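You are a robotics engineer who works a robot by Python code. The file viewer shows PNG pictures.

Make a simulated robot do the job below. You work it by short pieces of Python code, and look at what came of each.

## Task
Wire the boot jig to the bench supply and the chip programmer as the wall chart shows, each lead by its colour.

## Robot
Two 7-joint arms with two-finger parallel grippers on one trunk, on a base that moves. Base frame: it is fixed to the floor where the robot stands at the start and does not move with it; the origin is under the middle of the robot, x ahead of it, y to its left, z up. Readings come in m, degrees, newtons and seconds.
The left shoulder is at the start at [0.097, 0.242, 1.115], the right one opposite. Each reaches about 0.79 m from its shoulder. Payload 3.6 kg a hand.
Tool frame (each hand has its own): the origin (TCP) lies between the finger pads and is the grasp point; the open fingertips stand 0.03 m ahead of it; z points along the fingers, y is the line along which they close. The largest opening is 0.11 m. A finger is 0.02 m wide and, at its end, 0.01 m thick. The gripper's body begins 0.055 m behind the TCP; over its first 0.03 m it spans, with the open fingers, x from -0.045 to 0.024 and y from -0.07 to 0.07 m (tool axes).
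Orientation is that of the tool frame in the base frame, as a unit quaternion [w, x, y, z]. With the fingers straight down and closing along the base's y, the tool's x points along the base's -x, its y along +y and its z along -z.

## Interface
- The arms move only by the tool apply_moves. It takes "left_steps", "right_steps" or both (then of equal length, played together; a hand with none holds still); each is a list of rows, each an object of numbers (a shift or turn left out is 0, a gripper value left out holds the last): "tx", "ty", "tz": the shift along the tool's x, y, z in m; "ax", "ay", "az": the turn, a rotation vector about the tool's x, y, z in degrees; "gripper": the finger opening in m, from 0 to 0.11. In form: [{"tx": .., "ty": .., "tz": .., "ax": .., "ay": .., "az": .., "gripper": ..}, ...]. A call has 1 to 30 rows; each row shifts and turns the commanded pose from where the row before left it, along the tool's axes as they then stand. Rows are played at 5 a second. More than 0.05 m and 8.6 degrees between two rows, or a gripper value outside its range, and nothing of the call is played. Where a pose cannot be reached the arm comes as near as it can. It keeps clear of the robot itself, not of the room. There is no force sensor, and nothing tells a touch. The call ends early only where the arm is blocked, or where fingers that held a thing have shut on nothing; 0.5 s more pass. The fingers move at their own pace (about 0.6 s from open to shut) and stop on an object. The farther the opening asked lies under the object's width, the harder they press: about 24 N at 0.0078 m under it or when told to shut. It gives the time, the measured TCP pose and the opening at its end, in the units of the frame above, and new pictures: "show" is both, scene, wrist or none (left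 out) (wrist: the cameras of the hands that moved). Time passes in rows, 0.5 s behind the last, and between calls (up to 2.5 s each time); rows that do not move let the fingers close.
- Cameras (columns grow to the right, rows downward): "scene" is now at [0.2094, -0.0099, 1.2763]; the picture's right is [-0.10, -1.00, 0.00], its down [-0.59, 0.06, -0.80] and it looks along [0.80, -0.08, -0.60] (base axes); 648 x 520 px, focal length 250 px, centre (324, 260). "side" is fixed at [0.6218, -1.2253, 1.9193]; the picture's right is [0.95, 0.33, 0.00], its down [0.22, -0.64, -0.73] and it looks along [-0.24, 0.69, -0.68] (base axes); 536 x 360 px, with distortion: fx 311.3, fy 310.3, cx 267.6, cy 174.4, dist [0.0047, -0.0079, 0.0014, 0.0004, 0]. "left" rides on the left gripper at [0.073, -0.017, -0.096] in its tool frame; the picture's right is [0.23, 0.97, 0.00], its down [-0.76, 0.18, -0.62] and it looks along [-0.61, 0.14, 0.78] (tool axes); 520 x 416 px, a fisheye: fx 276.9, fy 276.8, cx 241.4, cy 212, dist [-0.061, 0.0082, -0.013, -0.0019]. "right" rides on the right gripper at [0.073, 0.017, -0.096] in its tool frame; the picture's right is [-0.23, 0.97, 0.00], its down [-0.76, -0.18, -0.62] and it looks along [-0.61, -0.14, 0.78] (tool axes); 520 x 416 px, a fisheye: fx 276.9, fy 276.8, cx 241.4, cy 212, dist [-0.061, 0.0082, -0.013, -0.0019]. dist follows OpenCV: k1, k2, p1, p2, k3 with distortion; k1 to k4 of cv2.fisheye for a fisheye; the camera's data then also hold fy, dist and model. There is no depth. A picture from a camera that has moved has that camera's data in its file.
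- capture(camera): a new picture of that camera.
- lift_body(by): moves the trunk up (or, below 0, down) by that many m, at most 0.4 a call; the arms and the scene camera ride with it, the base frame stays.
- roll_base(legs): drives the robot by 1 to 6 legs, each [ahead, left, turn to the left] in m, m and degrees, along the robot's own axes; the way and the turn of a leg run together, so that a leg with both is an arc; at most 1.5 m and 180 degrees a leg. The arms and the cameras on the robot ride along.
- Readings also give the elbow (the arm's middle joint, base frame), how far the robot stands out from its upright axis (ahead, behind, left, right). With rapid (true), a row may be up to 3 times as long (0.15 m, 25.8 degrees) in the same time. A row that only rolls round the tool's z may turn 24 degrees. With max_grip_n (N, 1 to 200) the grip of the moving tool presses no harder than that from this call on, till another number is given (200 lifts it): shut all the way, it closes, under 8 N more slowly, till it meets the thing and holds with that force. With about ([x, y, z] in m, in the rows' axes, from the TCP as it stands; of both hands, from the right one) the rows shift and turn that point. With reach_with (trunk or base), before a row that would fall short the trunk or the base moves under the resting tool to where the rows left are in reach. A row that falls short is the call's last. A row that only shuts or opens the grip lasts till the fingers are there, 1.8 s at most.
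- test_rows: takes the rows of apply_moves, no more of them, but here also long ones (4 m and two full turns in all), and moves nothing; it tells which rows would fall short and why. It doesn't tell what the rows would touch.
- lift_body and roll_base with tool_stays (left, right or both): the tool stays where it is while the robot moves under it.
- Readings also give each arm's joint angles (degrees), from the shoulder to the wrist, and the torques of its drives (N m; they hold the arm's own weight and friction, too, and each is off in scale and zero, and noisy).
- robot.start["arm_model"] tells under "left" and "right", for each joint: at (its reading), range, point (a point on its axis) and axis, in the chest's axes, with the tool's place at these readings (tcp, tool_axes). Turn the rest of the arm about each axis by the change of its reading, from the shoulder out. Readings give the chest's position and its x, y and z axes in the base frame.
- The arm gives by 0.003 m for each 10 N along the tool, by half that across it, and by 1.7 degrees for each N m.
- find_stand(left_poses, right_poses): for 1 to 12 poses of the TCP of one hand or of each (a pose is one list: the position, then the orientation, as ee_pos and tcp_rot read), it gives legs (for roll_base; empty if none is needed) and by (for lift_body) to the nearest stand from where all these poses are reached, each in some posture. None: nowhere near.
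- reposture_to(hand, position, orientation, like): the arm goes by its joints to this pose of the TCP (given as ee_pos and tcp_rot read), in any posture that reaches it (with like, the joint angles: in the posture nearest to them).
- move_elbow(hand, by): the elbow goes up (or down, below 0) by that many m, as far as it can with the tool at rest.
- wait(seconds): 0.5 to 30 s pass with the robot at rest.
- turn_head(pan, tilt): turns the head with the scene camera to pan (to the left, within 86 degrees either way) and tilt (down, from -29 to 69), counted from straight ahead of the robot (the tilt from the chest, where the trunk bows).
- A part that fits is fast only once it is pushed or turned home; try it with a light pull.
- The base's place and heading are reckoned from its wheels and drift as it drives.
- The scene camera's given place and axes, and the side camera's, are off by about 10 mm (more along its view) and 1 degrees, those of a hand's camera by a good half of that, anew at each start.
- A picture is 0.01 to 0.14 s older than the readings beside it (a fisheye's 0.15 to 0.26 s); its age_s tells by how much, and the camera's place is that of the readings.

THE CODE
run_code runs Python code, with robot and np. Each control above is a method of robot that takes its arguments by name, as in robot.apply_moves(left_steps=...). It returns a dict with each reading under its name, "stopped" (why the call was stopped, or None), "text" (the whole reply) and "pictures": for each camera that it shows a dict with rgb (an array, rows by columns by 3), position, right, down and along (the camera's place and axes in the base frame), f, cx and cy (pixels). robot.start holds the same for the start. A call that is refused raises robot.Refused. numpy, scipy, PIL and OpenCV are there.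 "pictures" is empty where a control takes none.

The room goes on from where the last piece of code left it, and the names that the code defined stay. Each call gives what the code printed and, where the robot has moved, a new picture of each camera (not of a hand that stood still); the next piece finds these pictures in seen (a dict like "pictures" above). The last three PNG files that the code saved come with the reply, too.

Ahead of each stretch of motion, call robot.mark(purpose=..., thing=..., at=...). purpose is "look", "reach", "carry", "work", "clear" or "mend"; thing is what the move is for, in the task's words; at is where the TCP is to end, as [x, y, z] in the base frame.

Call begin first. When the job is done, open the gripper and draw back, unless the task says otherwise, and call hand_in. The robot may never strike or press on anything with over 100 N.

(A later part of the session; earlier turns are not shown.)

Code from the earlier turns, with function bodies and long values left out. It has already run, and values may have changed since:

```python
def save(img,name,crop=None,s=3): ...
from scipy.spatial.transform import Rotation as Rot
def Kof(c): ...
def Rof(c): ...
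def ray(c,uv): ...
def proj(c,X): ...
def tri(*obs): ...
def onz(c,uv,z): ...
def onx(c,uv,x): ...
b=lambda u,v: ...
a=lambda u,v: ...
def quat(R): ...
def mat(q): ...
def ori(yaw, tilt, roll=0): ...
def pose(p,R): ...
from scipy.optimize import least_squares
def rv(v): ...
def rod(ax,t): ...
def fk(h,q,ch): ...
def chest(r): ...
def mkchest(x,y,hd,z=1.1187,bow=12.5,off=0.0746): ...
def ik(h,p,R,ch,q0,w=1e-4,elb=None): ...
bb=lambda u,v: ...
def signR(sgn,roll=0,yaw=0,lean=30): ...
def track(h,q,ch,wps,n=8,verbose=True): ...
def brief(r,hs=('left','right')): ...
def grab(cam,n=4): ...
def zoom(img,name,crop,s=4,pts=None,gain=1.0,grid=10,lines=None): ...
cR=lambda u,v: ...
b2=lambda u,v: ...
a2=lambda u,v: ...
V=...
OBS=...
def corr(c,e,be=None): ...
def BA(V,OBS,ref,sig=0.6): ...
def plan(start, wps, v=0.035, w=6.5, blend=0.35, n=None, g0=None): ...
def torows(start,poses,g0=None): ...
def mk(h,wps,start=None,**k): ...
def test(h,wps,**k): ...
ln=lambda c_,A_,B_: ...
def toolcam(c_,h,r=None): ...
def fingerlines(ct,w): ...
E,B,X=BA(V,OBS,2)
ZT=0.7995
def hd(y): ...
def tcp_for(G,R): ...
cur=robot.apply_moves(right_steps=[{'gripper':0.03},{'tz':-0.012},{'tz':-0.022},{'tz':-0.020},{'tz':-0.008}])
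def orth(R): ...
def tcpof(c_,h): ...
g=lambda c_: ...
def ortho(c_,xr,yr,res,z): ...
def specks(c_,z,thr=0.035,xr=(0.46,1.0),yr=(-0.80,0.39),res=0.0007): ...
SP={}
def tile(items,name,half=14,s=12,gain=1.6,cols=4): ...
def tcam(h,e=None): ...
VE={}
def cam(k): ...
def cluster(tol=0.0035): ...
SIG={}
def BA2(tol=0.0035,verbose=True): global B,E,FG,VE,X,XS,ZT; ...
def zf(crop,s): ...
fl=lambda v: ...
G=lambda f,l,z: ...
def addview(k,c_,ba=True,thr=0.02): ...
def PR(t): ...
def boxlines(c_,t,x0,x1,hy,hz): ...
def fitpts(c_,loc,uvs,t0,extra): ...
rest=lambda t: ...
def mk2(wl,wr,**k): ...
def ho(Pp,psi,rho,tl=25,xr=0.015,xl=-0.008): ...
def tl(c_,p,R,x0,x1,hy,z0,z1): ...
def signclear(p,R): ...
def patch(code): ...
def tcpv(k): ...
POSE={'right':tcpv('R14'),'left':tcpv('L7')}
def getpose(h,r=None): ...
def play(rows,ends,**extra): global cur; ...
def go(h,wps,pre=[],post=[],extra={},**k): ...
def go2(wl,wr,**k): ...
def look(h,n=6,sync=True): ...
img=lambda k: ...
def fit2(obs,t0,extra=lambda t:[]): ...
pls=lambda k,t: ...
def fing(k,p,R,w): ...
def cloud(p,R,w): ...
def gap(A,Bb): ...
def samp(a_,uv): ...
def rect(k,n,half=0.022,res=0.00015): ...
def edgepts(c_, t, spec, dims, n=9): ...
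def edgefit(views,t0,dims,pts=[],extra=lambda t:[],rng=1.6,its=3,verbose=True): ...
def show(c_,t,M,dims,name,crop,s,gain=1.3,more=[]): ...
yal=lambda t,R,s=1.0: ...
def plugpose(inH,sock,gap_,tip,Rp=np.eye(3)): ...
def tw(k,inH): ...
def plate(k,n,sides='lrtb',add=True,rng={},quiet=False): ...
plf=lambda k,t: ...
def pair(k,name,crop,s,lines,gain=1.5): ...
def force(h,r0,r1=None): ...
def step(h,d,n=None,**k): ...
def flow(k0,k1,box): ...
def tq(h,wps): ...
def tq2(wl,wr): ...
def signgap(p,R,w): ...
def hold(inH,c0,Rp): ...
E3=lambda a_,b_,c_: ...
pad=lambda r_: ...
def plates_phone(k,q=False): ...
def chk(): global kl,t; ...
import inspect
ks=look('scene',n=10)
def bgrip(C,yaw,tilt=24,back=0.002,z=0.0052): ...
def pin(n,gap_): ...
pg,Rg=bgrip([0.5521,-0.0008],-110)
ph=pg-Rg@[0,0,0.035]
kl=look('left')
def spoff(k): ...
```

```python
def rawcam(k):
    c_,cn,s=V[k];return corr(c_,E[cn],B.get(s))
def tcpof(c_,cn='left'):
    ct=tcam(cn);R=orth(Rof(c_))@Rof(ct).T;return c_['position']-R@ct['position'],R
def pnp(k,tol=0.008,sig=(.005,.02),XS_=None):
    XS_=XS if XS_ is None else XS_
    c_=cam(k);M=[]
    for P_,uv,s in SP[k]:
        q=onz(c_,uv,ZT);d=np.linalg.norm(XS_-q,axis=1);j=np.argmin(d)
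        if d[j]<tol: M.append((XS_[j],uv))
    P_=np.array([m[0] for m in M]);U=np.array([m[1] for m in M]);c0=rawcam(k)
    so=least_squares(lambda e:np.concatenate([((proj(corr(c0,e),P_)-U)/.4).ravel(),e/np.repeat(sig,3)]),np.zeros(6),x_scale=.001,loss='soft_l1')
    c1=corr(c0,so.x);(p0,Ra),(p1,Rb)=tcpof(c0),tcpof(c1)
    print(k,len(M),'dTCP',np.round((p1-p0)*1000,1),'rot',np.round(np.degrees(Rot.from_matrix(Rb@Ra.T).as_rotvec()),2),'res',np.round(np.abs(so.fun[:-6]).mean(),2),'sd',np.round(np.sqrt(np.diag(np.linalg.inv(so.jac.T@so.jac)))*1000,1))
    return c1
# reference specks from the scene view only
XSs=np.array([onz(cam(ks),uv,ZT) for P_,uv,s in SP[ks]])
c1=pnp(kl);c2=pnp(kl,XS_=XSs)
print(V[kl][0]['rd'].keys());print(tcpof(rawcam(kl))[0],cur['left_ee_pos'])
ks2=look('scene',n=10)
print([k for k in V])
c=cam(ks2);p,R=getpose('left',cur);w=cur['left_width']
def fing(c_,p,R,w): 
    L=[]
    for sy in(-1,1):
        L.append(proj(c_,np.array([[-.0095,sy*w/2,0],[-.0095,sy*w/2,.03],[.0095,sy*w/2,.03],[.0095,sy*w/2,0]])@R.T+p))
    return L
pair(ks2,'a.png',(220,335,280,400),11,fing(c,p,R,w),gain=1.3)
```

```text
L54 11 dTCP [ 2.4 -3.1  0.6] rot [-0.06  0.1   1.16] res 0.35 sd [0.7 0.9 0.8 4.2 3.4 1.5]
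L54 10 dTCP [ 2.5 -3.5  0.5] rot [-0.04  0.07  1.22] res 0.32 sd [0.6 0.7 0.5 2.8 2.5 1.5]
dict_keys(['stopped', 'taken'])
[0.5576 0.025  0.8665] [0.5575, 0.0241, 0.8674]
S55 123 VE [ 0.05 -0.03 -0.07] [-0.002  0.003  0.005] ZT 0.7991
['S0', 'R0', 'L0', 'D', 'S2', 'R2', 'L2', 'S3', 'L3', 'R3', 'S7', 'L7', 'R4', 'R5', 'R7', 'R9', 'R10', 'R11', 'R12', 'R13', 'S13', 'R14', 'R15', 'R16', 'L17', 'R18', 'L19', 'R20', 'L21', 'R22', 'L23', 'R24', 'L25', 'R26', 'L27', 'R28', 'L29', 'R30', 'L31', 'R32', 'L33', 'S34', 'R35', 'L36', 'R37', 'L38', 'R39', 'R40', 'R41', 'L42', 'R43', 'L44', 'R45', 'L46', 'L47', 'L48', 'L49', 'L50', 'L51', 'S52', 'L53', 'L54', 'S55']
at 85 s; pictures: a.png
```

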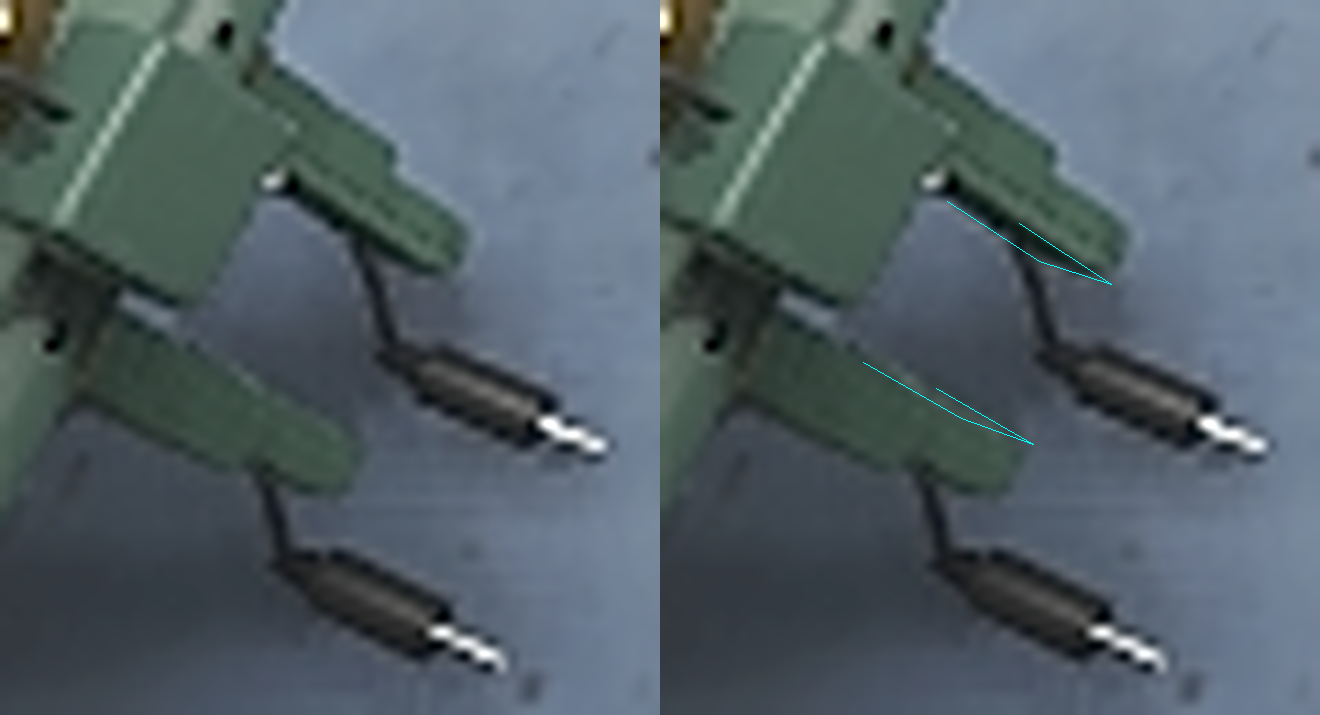

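```python
src=inspect.getsource(BA2).replace("(x[oV:oG].reshape(-1,6)/([.0004]*3+[.001]*3)).ravel()","(x[oV:oG].reshape(-1,6)/np.array([([.002]*3+[.007]*3) if (k[0] in 'LR' and k[1:].isdigit() and int(k[1:])>=54) else ([.0004]*3+[.001]*3) for k in vs])).ravel()")
BA2src=src;exec(src)
BA2(0.005,False);BA2(0.0025,False);print(VE[kl][:3]*1000,np.degrees(VE[kl][3:]),ZT);POSE['left']=tcpv(kl);print(POSE['left'][0])
# banana model: origin at body centre, x to the tip
BD=dict(r=.006,h=.013,rp=.002,tip=.027,rs=.0033,tail=-.023)
def circ(x,r,a0=0,a1=360,n=25):
    a=np.radians(np.linspace(a0,a1,n));return np.stack([np.full(n,x),r*np.cos(a),r*np.sin(a)],1)
def silh(c_,t,x0,x1,r,n=5):
    o=PR(t).T@(c_['position']-t[:3]);d=np.hypot(o[1],o[2]);a=np.arctan2(o[2],o[1]);b=np.arccos(r/d)
    return [np.stack([np.linspace(x0,x1,n),np.full(n,r*np.cos(a+s*b)),np.full(n,r*np.sin(a+s*b))],1) for s in(-1,1)]
def blines(c_,t,D=None):
    D=D or BD
    L=[circ(-D['h'],D['r']),circ(D['h'],D['r']),circ(D['tip'],D['rp'])]+silh(c_,t,-D['h'],D['h'],D['r'])+silh(c_,t,D['h'],D['tip'],D['rp'])+silh(c_,t,D['tail'],-D['h'],D['rs'])
    return [proj(c_,l@PR(t).T+t[:3]) for l in L]
def bedges(c_,t,D,which):
    o=PR(t).T@(c_['position']-t[:3]);a=np.degrees(np.arctan2(o[2],o[1]));s=silh(c_,t,-D['h']*.8,D['h']*.8,D['r'],9);ss=silh(c_,t,-D['h']-.007,-D['h']-.004,D['rs'],9)
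    E_=dict(l=s[0],r=s[1],f1=circ(D['h'],D['r'],a-75,a-30,9),f2=circ(D['h'],D['r'],a+30,a+75,9),f=circ(D['h'],D['r'],a-30,a+30,9),b=circ(-D['h'],D['r'],a-45,a+45,9),sl=ss[0],sr=ss[1])
    return [E_[w]@PR(t).T+t[:3] for w in which]
def bfit(views,t0,extra,free=(),pts=[],rng=1.6,its=4,verbose=True):
    x=np.concatenate([np.array(t0,float)[:5],[BD[n] for n in free]])
    un=lambda x:(np.append(x[:5],0),{**BD,**dict(zip(free,x[5:]))})
    for it in range(its):
        M=[]
        for c_,wh in views:
            for w_,P_ in zip(wh,bedges(c_,*un(x),wh)):
                uv=proj(c_,P_);d=np.gradient(uv,axis=0);nn=np.stack([-d[:,1],d[:,0]],1);nn/=np.linalg.norm(nn,axis=1)[:,None]
                s=np.arange(-rng-.6,rng+.65,.1);pr_=samp(c_['rgb'],uv[:,None]+s[None,:,None]*nn[:,None]).reshape(3,3,len(s),3).mean(1)
                gm=np.linalg.norm(pr_[:,12:]-pr_[:,:-12],axis=2);j=gm.argmax(1);ok=(j>0)&(j<gm.shape[1]-1)
                M.append((c_,w_,uv[1::3]+s[6:-6][j][:,None]*nn[1::3],nn[1::3],ok*np.minimum(1,gm.max(1)/12)))
        def f(x):
            t,D=un(x)
            r=[((proj(c_,bedges(c_,t,D,[w_])[0])[1::3]-q)*nn).sum(1)*w/.3 for c_,w_,q,nn,w in M]
            r+=[(proj(c_,PR(t)@np.array([D[lc],0,0])+t[:3])-uv)/sg for c_,lc,uv,sg in pts];return np.concatenate(r+[extra(t,D)])
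        so=least_squares(f,x,x_scale=[.001]*3+[1]*2+[.001]*len(free),loss='soft_l1');x=so.x
    sd=np.sqrt(np.diag(np.linalg.pinv(so.jac.T@so.jac)))
    if verbose: print('fit',np.round(x,5),'sd',np.round(sd*([1e3]*3+[1]*2+[1e3]*len(free)),2),'\n res',np.round(so.fun,1))
    return un(x)
c=cam(kl);fz=zoom(img(kl),'a.png',(170,110,290,230),9,gain=1.5)
t0=[*onz(c,fz(555,250),ZT+.006),-110,0,0]
t,D=bfit([(c,['l','r','f1','f2','b'])],t0,lambda t,D:[(t[2]-ZT-D['r'])/.0001,t[4]/.2],free=('r','h','tip'),pts=[(c,'tip',fz(481,460),.5)])
pair(kl,'a.png',(200,100,265,175),11,blines(c,t,D),gain=1.5)
pair(ks2,'b.png',(245,360,285,385),16,blines(cam(ks2),t,D),gain=1.5)
```

```text
[1.0778 1.9075 1.9864] [-0.2001  0.8979 -0.6378] 0.7991611988164276
[0.5603 0.0217 0.8674]
fit [   0.5522   -0.0007    0.8049 -111.6547   -0.0019    0.0057    0.013     0.0256] sd [0.1  0.28 0.13 0.5  0.2  0.09 0.15 0.66] 
 res [ 0.1  0.4 -0.3  1.5 -0.5 -0.2 -0.  -0.  -0.3  0.1  0.1  0.2 -0.3 -0.   0.5 -1.  -0.3 -0.  -0. ]
at 85 s; pictures: a.png, b.png
```

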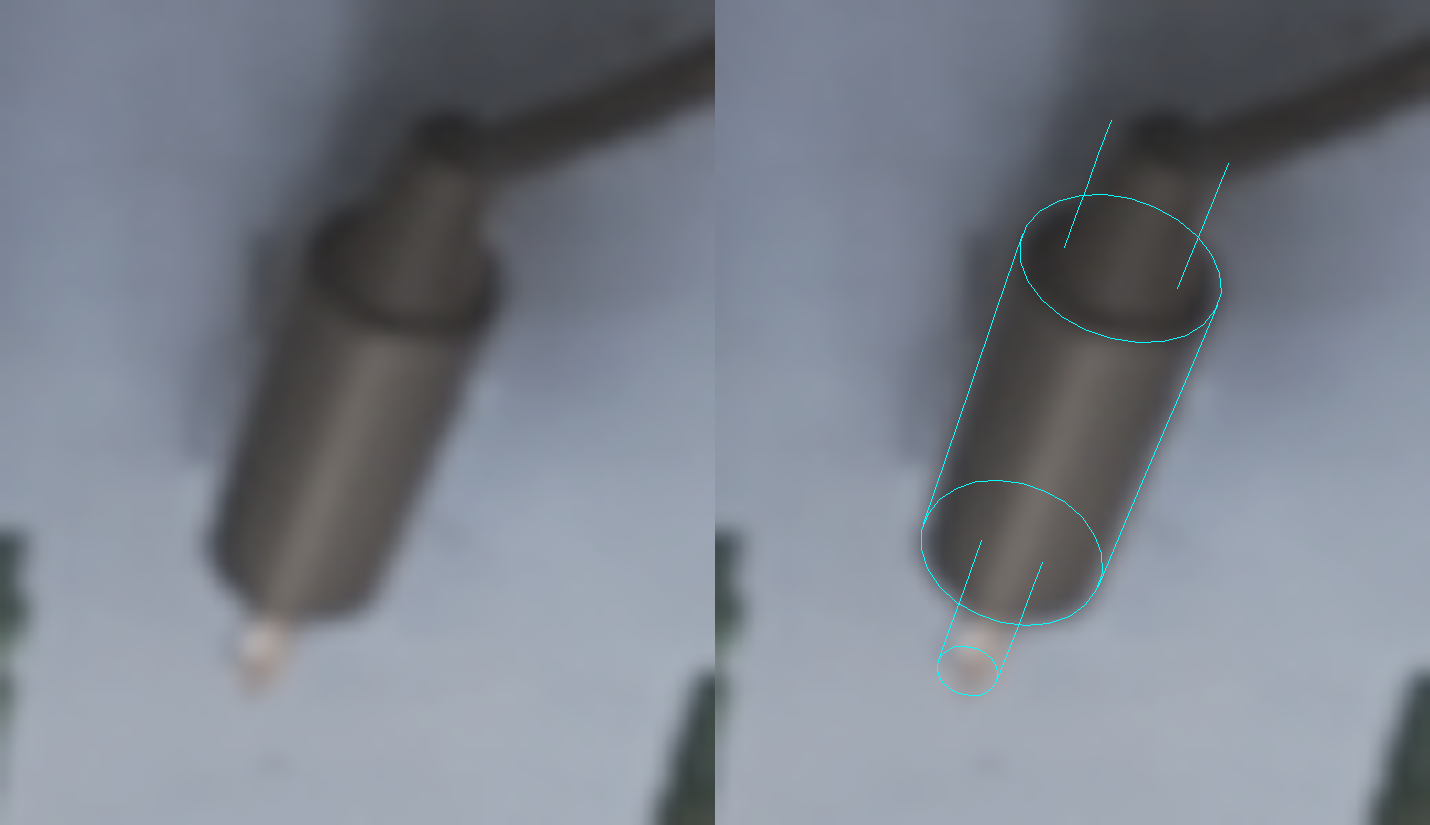

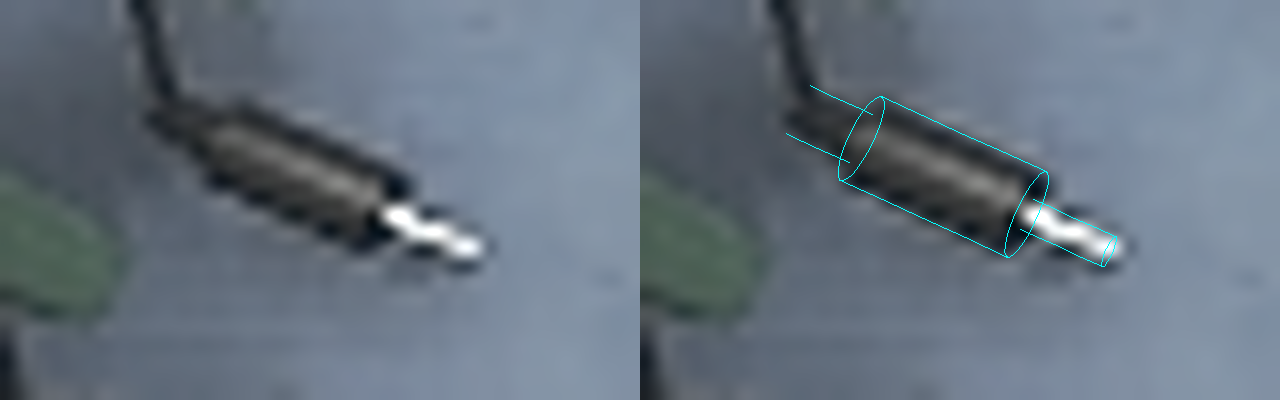

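```python
BD.update(r=.0058,tip=.0265)
tB=t.copy();tB[3]=-111.2
pg,Rg=bgrip(tB,tB[3],z=0.0055)
go('left',[(pg,Rg)],n=4)
def lk():
    global kl,c
    kl=look('left');BA2(0.005,False);BA2(0.0025,False);p0,R0_=POSE['left'];POSE['left']=tcpv(kl);c=cam(kl);return kl
lk();p,R=POSE['left'];print('seen-goal',(p-pg)*1000,np.degrees(Rot.from_matrix(R@Rg.T).as_rotvec()),'tip z',((p+R@[0,0,.03])[2]-ZT)*1000);spoff(kl)
pair(kl,'a.png',(185,130,280,225),8,blines(c,tB)+fing(c,p,R,cur['left_width']),gain=1.6)
```

```text
t 85.9 stopped None base [0.3054, -0.1533, 13.0] chest [0.3398, -0.1452, 1.2581] out [0.392, 0.315, 0.477, 0.619]
  left [0.5539, 0.0157, 0.8313] [0.114, 0.811, 0.547, -0.173] w 0.0296 q [82.2, 35.2, -127.2, 114.5, 88.8, -43.7, -34.5] tq [10.81, 0.76, 4.26, 2.26, 0.07, 0.35, 0.13] elb [0.5198, 0.3109, 1.1788]
   left 4 rows; err mm [-3.5  3.1 -0.8] deg [ 0.17  0.2  -0.86]
L56 10 VE [0.22 0.67 0.78] [-0.065 -0.149  0.09 ] ZT 0.7992
  seen-cmd mm [-3.25  1.   -1.38] deg [ 0.09  0.19 -0.99]
seen-goal [-3.5559  1.2804 -0.6851] [ 0.1051  0.3391 -0.9476] tip z 4.825205550125888
[ 0.594 -0.001  0.799] [313. 166.] [-0.  -0.2 -0. ] 0.028
[ 0.6   -0.029  0.799] [321. 194.] [-0.  -0.1 -0. ] 0.09
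[ 0.604 -0.065  0.799] [321. 220.] [-0.1  0.1 -0. ] 0.063
[ 0.624 -0.015  0.799] [362. 182.] [0.  0.2 0. ] 0.031
[ 0.664 -0.061  0.799] [398. 218.] [ 0.1 -0.  -0. ] 0.127
[0.669 0.013 0.799] [441. 156.] [ 0.1  0.1 -0. ] 0.075
[ 0.695 -0.021  0.799] [451. 190.] [-0.1 -0.   0. ] 0.091
[ 0.7   -0.002  0.799] [467. 174.] [-0.2 -0.   0.1] 0.028
[ 0.745 -0.048  0.799] [478. 209.] [-0.1 -0.   0.1] 0.077
at 86 s; pictures: scene, left, side, a.png
```

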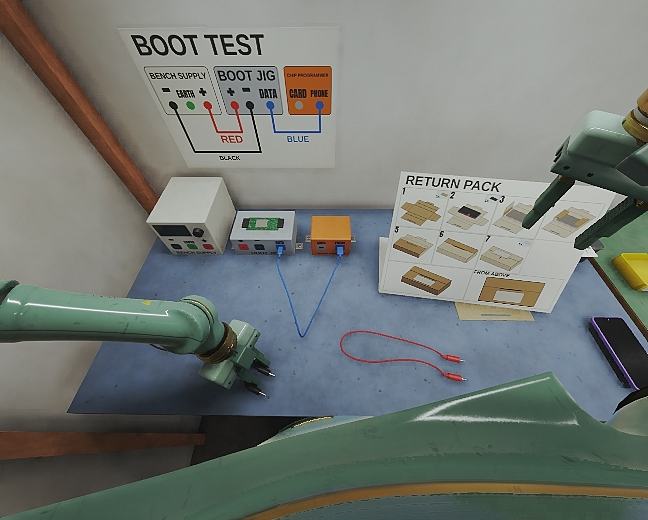

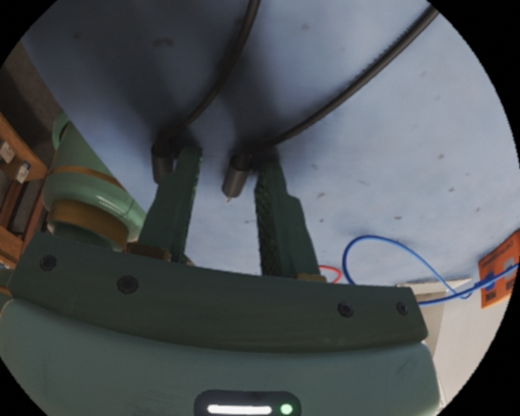

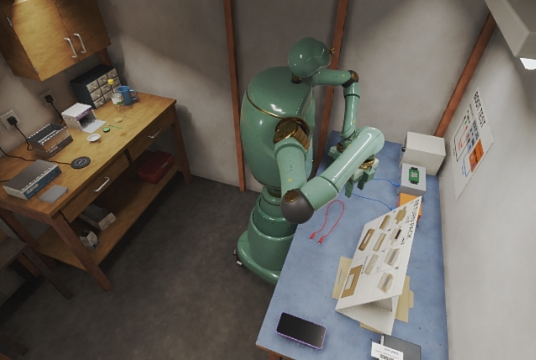

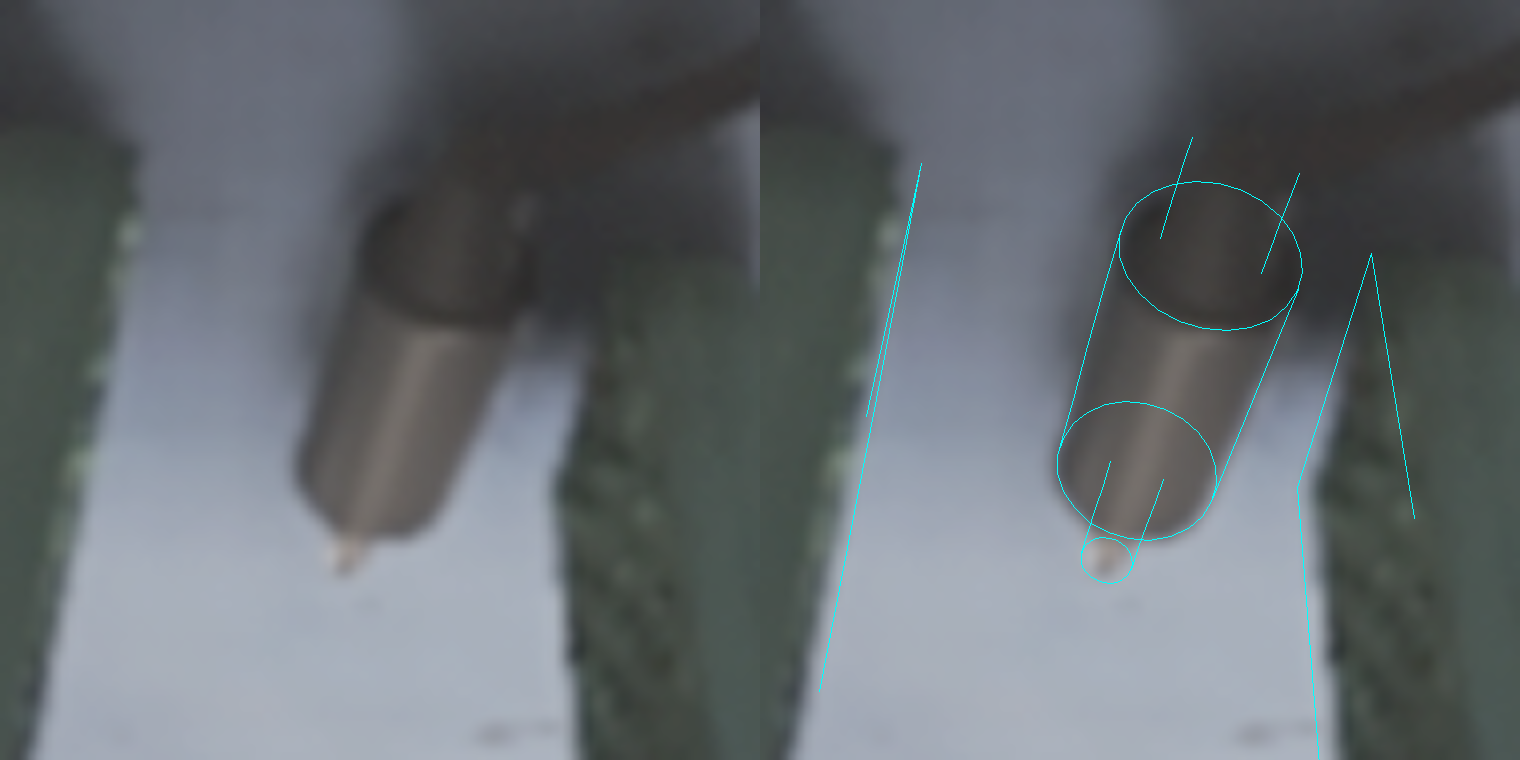

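```python
for k in ['L53','L54','L56']:
    print(k,V[k][0].get('age_s'))
lk();p,R=POSE['left'];print('seen-goal',(p-pg)*1000,np.degrees(Rot.from_matrix(R@Rg.T).as_rotvec()),'tip z',((p+R@[0,0,.03])[2]-ZT)*1000, V[kl][0].get('age_s'))
t,D=bfit([(c,['l','r','f1','f2','b'])],tB,lambda t,D:[(t[2]-ZT-.006)/.0001,t[4]/.2],free=('r','h'))
print(flow('L56',kl,(300,170,420,230)))
```

```text
L53 0.224
L54 0.218
L56 0.221
L57 10 VE [-0.14  1.    0.5 ] [-0.07  -0.137 -0.026] ZT 0.7992
  seen-cmd mm [ 0.02 -0.15 -0.22] deg [-0.   -0.05  0.02]
seen-goal [-3.5652  1.231  -0.7845] [ 0.0902  0.3149 -0.9359] tip z 4.730271848593759 0.221
fit [   0.5521   -0.0005    0.8052 -111.2642   -0.0032    0.0057    0.0131] sd [0.1  0.23 0.1  0.41 0.2  0.07 0.16] 
 res [-0.4  1.   0.1  0.7  0.1 -0.2 -0.3  0.  -0.  -0.1  0.2  0.2 -0.4 -0.1  0.8  0.  -0. ]
[0.   0.02]
at 86 s; pictures: none, as the robot has not moved
```

```python
tB=t.copy();pg,Rg=bgrip(tB,tB[3],z=0.0049)
go('left',[(pg,Rg)],n=1,post=[{},{'gripper':0.0}])
```

```text
t 86.9 stopped None base [0.3054, -0.1534, 13.0] chest [0.34, -0.1452, 1.2581] out [0.392, 0.315, 0.478, 0.619]
  left [0.5591, 0.0151, 0.8324] [0.121, 0.809, 0.55, -0.172] w 0.0103 q [82.0, 35.4, -126.7, 114.1, 88.8, -43.2, -34.9] tq [10.72, 0.57, 4.53, 2.59, 0.15, 0.34, 0.11] elb [0.5198, 0.3109, 1.1788]
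   left 3 rows; err mm [1.9 2.4 0.9] deg [-0.38 -0.26 -0.24]
at 87 s; pictures: scene, left, side
```

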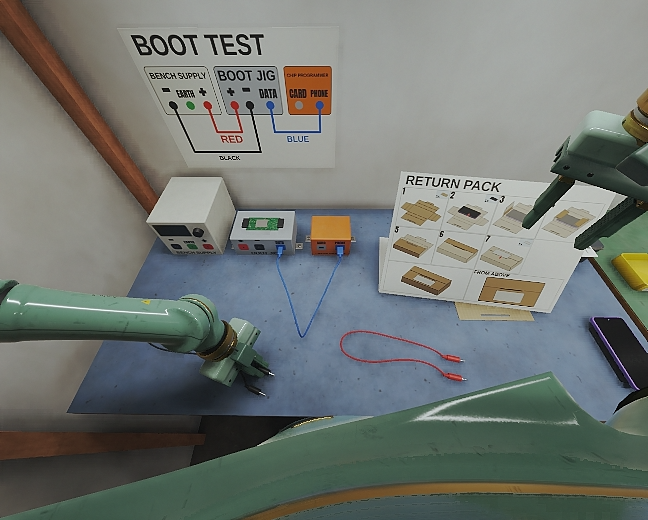

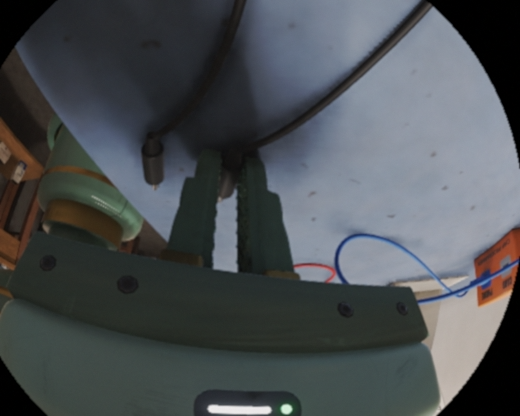

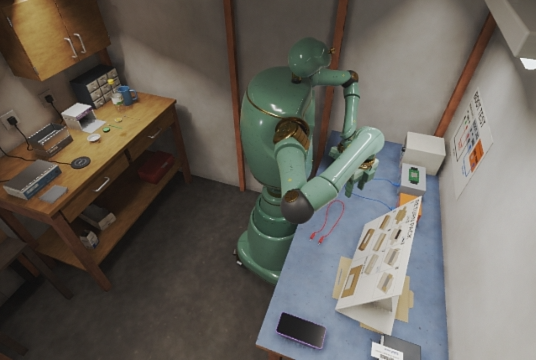

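```python
lk();p,R=POSE['left'];print('seen-goal',(p-pg)*1000,np.degrees(Rot.from_matrix(R@Rg.T).as_rotvec()),'tip z',((p+R@[0,0,.03])[2]-ZT)*1000)
t,D=bfit([(c,['l','f1','f2','b'])],tB,lambda t,D:[(t[2]-ZT-.006)/.0001,t[4]/.2,(t[3]-tB[3])/1])
inB=(R.T@(t[:3]-p),R.T@PR(t));print(inB[0]*1000,inB[1][:,0]);k0=kl
pair(kl,'a.png',(195,135,270,215),10,blines(c,t),gain=1.8)
```

```text
L58 12 VE [-0.11  0.97  1.76] [-0.042 -0.165  0.016] ZT 0.7991
  seen-cmd mm [ 1.96  0.49 -0.39] deg [-0.44 -0.17 -0.46]
seen-goal [ 1.8216  0.6095 -0.319 ] [-0.4708 -0.1866 -0.448 ] tip z 4.666170611049236
fit [   0.553    -0.0015    0.8052 -111.285    -0.1031] sd [0.18 0.33 0.1  0.69 0.23] 
 res [-0.3 -1.3 -1.1  0.2  0.9  0.9 -0.  -0.  -0.1 -0.1 -0.5 -0.8  0.1 -0.5 -0. ]
[-3.8516 -0.3173 30.2707] [-0.9116  0.0074  0.411 ]
at 87 s; pictures: a.png
```

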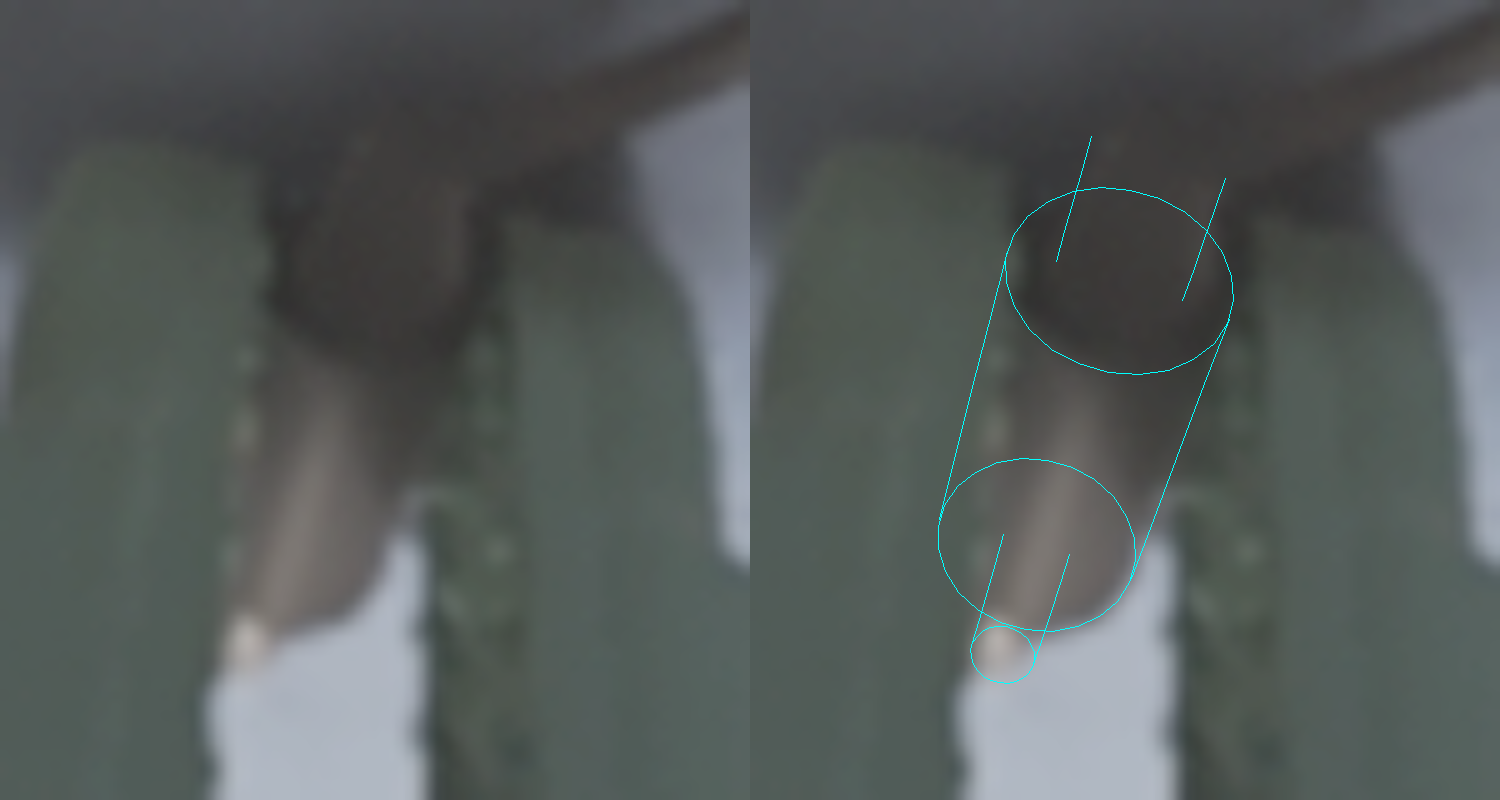

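```python
pp,Rp=plugpose(inB,X['supM'],0.010,BD['tip']+.001);p,R=POSE['left']
robot.mark(purpose='carry',thing='black lead, first plug to supply minus',at=list(pp))
W=[(p+[0.01,0.002,0.05],ori(-108,24)),((0.69,0.09,0.893),ori(-68,24)),((0.775,0.255,0.876),ori(-10,24)),(pp,Rp)]
test('left',W,v=0.03,w=7,blend=0.5)
go('left',W,v=0.03,w=7,blend=0.5)
```

```text
20 rows
every row is in reach
t 91.4 stopped None base [0.3054, -0.1534, 13.0] chest [0.34, -0.1451, 1.2583] out [0.616, 0.315, 0.505, 0.619]
  left [0.8162, 0.2887, 0.8683] [0.211, 0.002, 0.977, 0.005] w 0.0103 q [86.6, 41.9, -118.9, 72.9, 89.0, -38.1, 39.1] tq [15.74, 1.09, 5.2, -1.2, -0.13, 0.31, 0.08] elb [0.4999, 0.3346, 1.2077]
   left 20 rows; err mm [-1.   3.4  2.2] deg [ 0.26 -0.11  0.32]
at 91 s; pictures: scene, left, side
```

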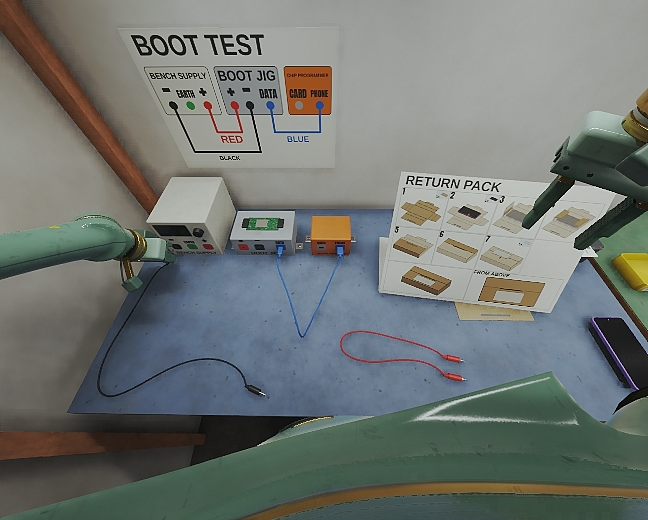

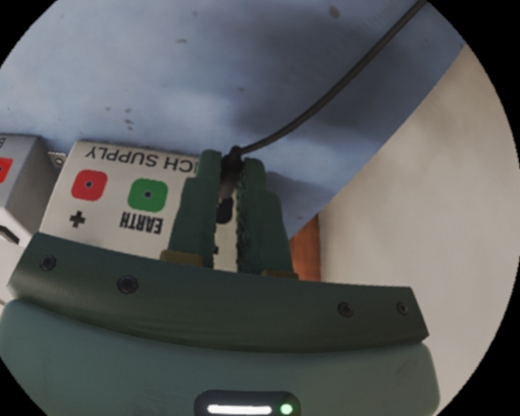

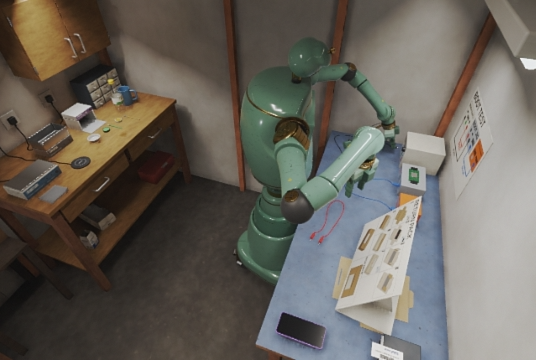

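```python
lk();p,R=POSE['left'];t=tw(kl,inB)
def sockl(c_,n):
    S=X[n];return [proj(c_,S+np.array([[0,-.0131,-.012],[0,.0131,-.012],[0,.0131,.012],[0,-.0131,.012],[0,-.0131,-.012]])),proj(c_,S+circ(0,.0025))]
def tipd(t,n): return np.round((t[:3]+PR(t)@[BD['h'],0,0]-X[n])*1000,2),np.round((t[:3]+PR(t)@[BD['tip'],0,0]-X[n])*1000,2)
print(t,'front,tip',tipd(t,'supM'))
pair(kl,'a.png',(195,135,270,225),10,blines(c,t)+sockl(c,'supM'),gain=1.8)
pair(kl,'b.png',(60,120,300,280),3,blines(c,t)+sockl(c,'supM')+sockl(c,'green')+sockl(c,'supP'),gain=1.4)
```

```text
L59 9 VE [-1.14 -0.32 -1.27] [ 0.036 -0.046 -0.196] ZT 0.7991
  seen-cmd mm [-0.89  2.91  0.7 ] deg [-0.   -0.05  0.28]
[ 0.8321  0.2881  0.841   0.1558  0.0143 -0.0291] front,tip (array([-25.53,   3.09,   1.03]), array([-12.03,   3.13,   1.03]))
at 91 s; pictures: a.png, b.png
```

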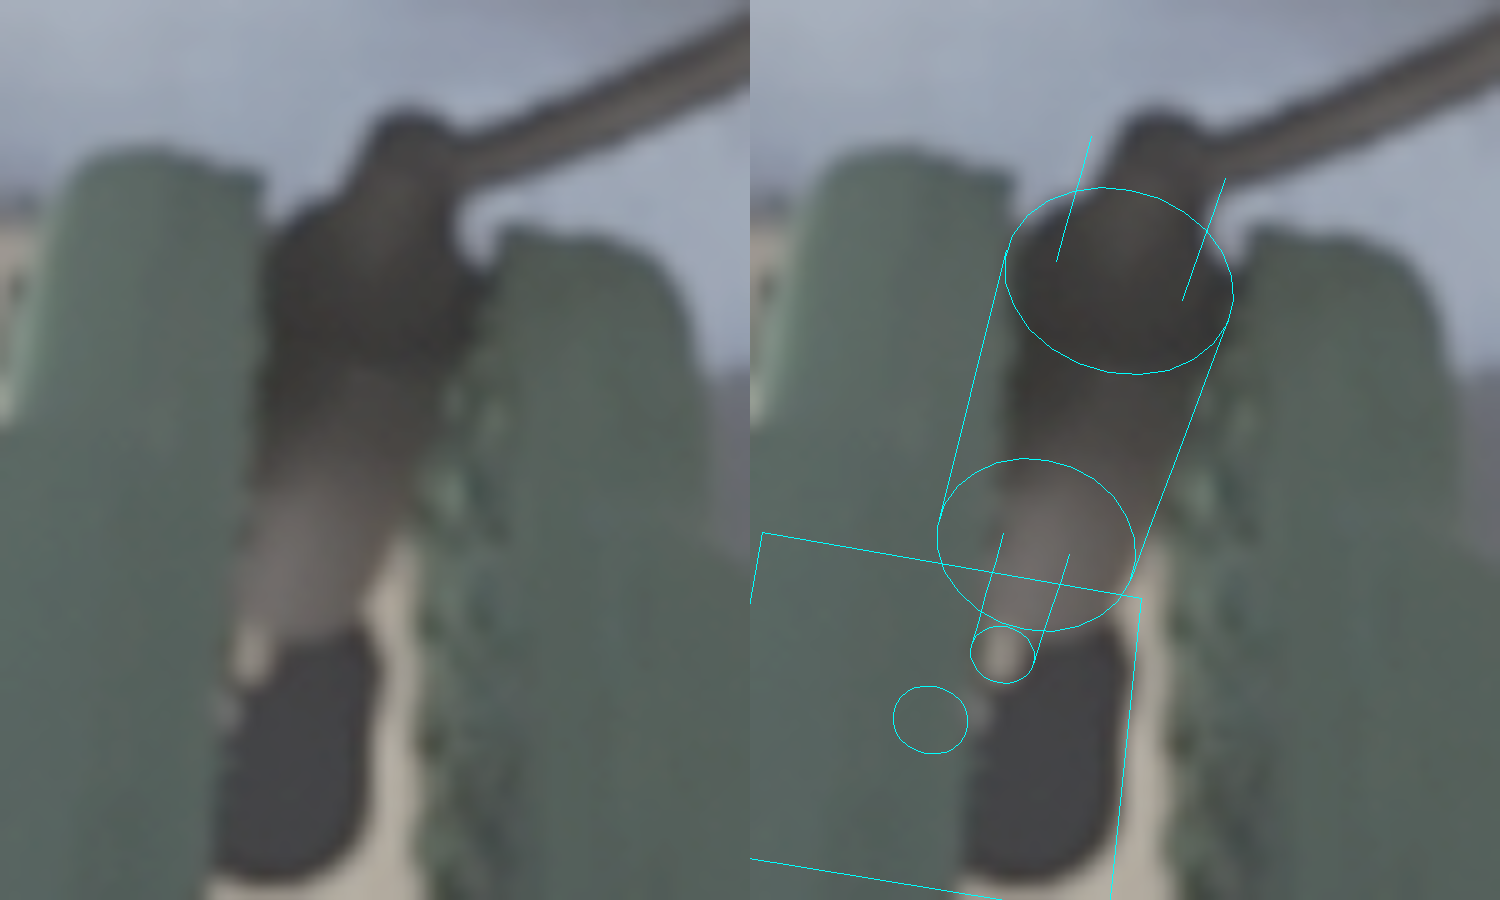

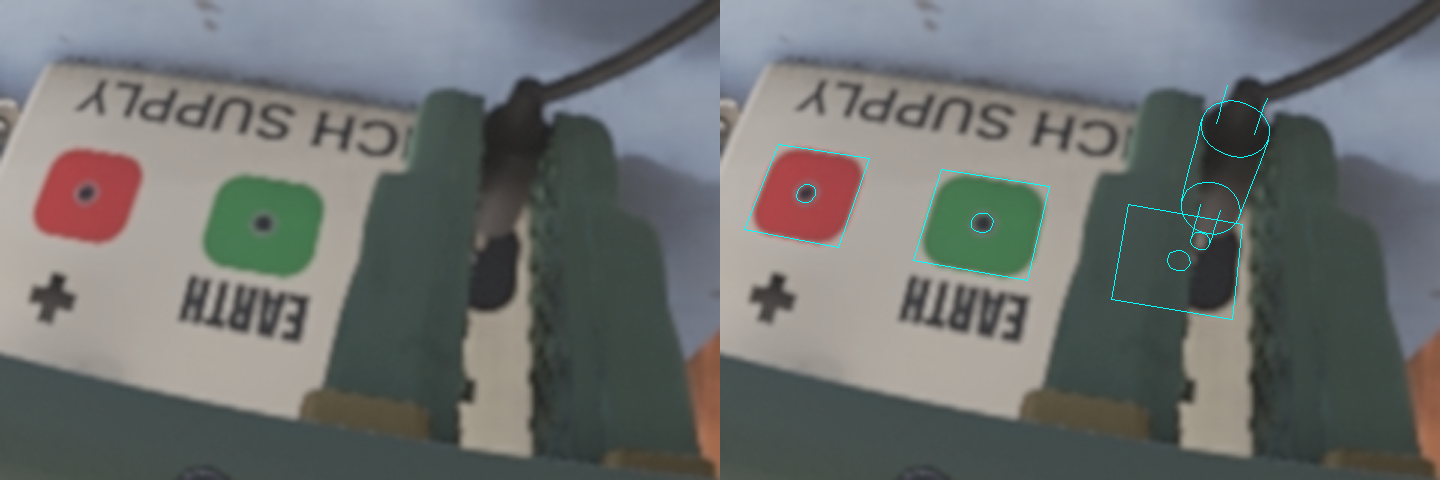

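```python
def hole(k,n,add=False):
    # centre of the colourless bush in a coloured plate
    c_=cam(k);s=np.linspace(-.006,.006,61);Y,Z=np.meshgrid(s,s);P_=X[n]+np.stack([0*Y,Y,Z],-1)
    A=samp(c_['rgb'],proj(c_,P_.reshape(-1,3))).reshape(61,61,3);ring=A[np.hypot(Y,Z)>.0052].mean(0);u=ring-ring.mean();w=np.clip(1-(A@u)/(ring@u)-.15,0,1)*(np.hypot(Y,Z)<.0052)
    d=np.array([0,(w*Y).sum(),(w*Z).sum()])/w.sum();print(k,n,'hole',np.round(d*1000,2))
    if add: OBS[n][k]=proj(c_,X[n]+d);SIG[(n,k)]=0.15
for it in range(2):
    for n in('green','supP'): plate(kl,n);hole(kl,n)
    BA2(0.0025,False)
plate(kl,'supM','lt',add=False,rng=dict(l=(-.003,.006),t=(.0055,.007)))
print({n:np.round(X[n],4) for n in('supM','green','supP','jigP','jigM','jigD')},ZT,VE[kl][:3]*1000)
def fixM(): X['supM']=X['green']+[0.0002,0.045,0]
fixM();c=cam(kl);plate(kl,'supM','lt',add=False,rng=dict(l=(-.003,.006),t=(.0055,.007)))
POSE['left']=tcpv(kl);t=tw(kl,inB);print(t,tipd(t,'supM'))
ks=look('scene',n=10)
pair(ks,'a.png',(145,232,205,275),12,blines(cam(ks),t)+sockl(cam(ks),'supM')+sockl(cam(ks),'green')+fing(cam(ks),*POSE['left'],.012),gain=1.5)
```

```text
L59 green {'l': -0.0, 'r': -0.37, 't': -0.1, 'b': -0.29} [0.   0.18 0.09]
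L59 green hole [0.   0.18 0.11]
L59 supP {'l': -0.09, 'r': -0.27, 't': -0.1, 'b': -0.12} [0.   0.09 0.01]
L59 supP hole [ 0.   -0.08 -0.17]
L59 green {'l': -0.19, 'r': -0.18, 't': -0.26, 'b': -0.2} [ 0.   -0.   -0.03]
L59 green hole [ 0.   -0.    0.03]
L59 supP {'l': -0.18, 'r': -0.18, 't': -0.12, 'b': -0.1} [ 0.   -0.   -0.01]
L59 supP hole [ 0.   -0.17 -0.19]
L59 supM {'l': -1.87, 't': -0.79} [ 0.   -1.87 -0.79]
{'supM': array([0.8706, 0.285 , 0.84  ]), 'green': array([0.8709, 0.2404, 0.8388]), 'supP': array([0.8706, 0.1955, 0.839 ]), 'jigP': array([0.8701, 0.0957, 0.8389]), 'jigM': array([0.8698, 0.0507, 0.839 ]), 'jigD': array([ 0.8694, -0.0095,  0.8388])} 0.799149599669123 [-0.7582  0.0359 -1.3959]
L59 supM {'l': -3.72, 't': 0.28} [ 0.   -3.72  0.28]
[ 0.8322  0.2881  0.841   0.1496  0.0062 -0.0466] (array([-25.91,   2.69,   2.19]), array([-12.41,   2.73,   2.19]))
S60 159 VE [ 0.01 -0.05 -0.14] [0.002 0.004 0.003] ZT 0.7992
at 91 s; pictures: a.png
```

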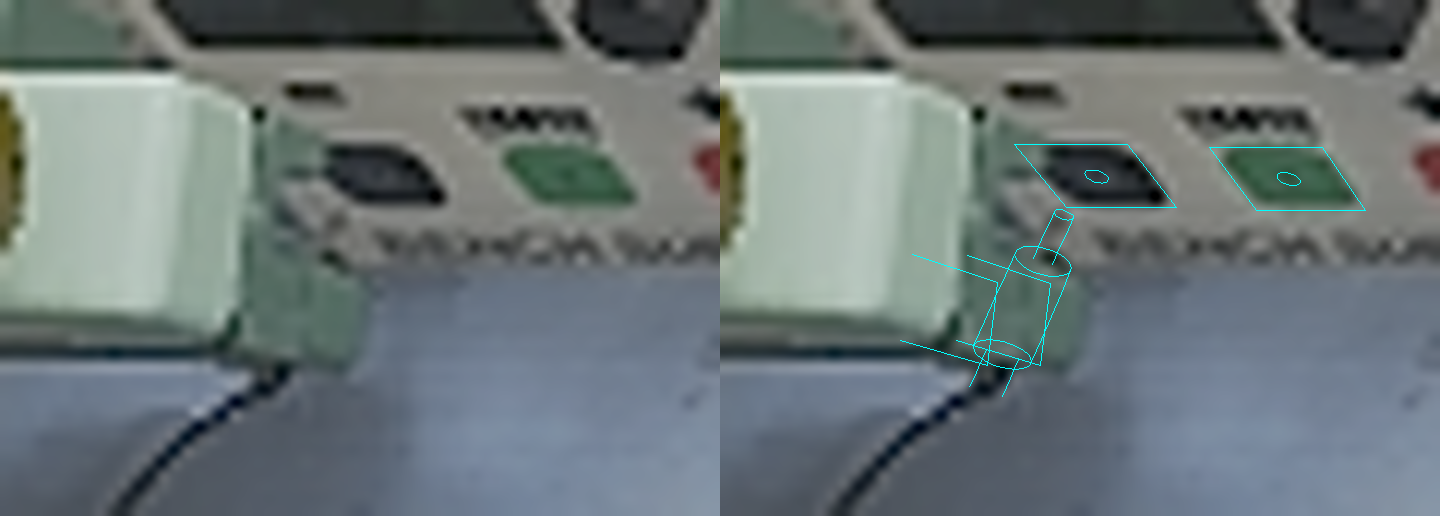

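```python
fixM();POSE['left']=tcpv(kl)
pp,Rp=plugpose(inB,X['supM'],0.003,BD['tip']+.001)
go('left',[(pp,Rp)],n=3)
```

```text
t 92.4 stopped None base [0.3054, -0.1534, 13.0] chest [0.3399, -0.1451, 1.2583] out [0.624, 0.315, 0.497, 0.619]
  left [0.8249, 0.2856, 0.8656] [0.21, 0.003, 0.978, 0.004] w 0.0103 q [85.7, 40.1, -118.1, 69.9, 91.0, -38.2, 37.1] tq [15.38, 1.07, 5.05, -1.35, -0.21, 0.44, 0.16] elb [0.5074, 0.3253, 1.2017]
   left 3 rows; err mm [ 0.3 -0.1  0.8] deg [0.18 0.03 0.19]
at 92 s; pictures: scene, left, side
```

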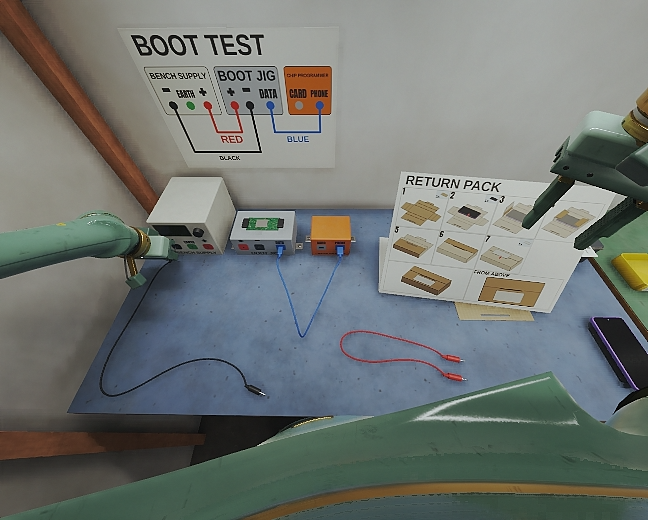

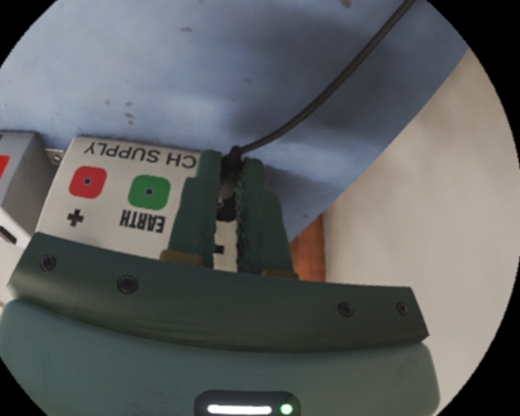

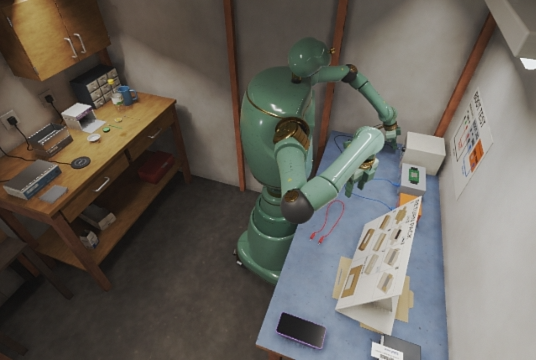

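```python
NB=dict(supM=[('green','lrtb'),('supP','lrtb')])
def bchk(n,show=True):
    global t,c
    lk()
    for it in range(2):
        for m,sd_ in NB[n]: plate(kl,m,sd_,quiet=(it==0))
        BA2(0.0025,False)
    fixM();POSE['left']=tcpv(kl);t=tw(kl,inB);c=cam(kl)
    print(np.round(t,4),'front,tip',*tipd(t,n),'slip',flow(k0,kl,(226,140,246,160)),'VE',np.round(VE[kl][:3]*1000,1))
    if show:
        pair(kl,'a.png',(195,135,270,225),10,blines(c,t)+sockl(c,n),gain=1.8)
        pair(kl,'b.png',(60,110,400,270),2,blines(c,t)+sum([sockl(c,m) for m,_ in NB[n]],[]),gain=1.4)
k0='L59';bchk('supM');rfree=cur
```

```text
L61 8 VE [-0.7  -0.79 -1.1 ] [ 0.057 -0.057 -0.043] ZT 0.7991
  seen-cmd mm [ 0.25  0.28 -0.12] deg [0.16 0.   0.24]
L61 green {'l': -0.19, 'r': -0.18, 't': -0.08, 'b': -0.24} [ 0.   -0.01  0.08]
L61 supP {'l': -0.15, 'r': -0.17, 't': -0.07, 'b': -0.07} [ 0.    0.01 -0.  ]
[ 0.8408  0.2858  0.8387  0.2096 -0.0269  0.1675] front,tip [-17.34   0.44  -0.  ] [-3.84  0.49  0.  ] slip [ 0.17 -0.34] VE [-0.6 -0.8 -1.2]
at 92 s; pictures: a.png, b.png
```

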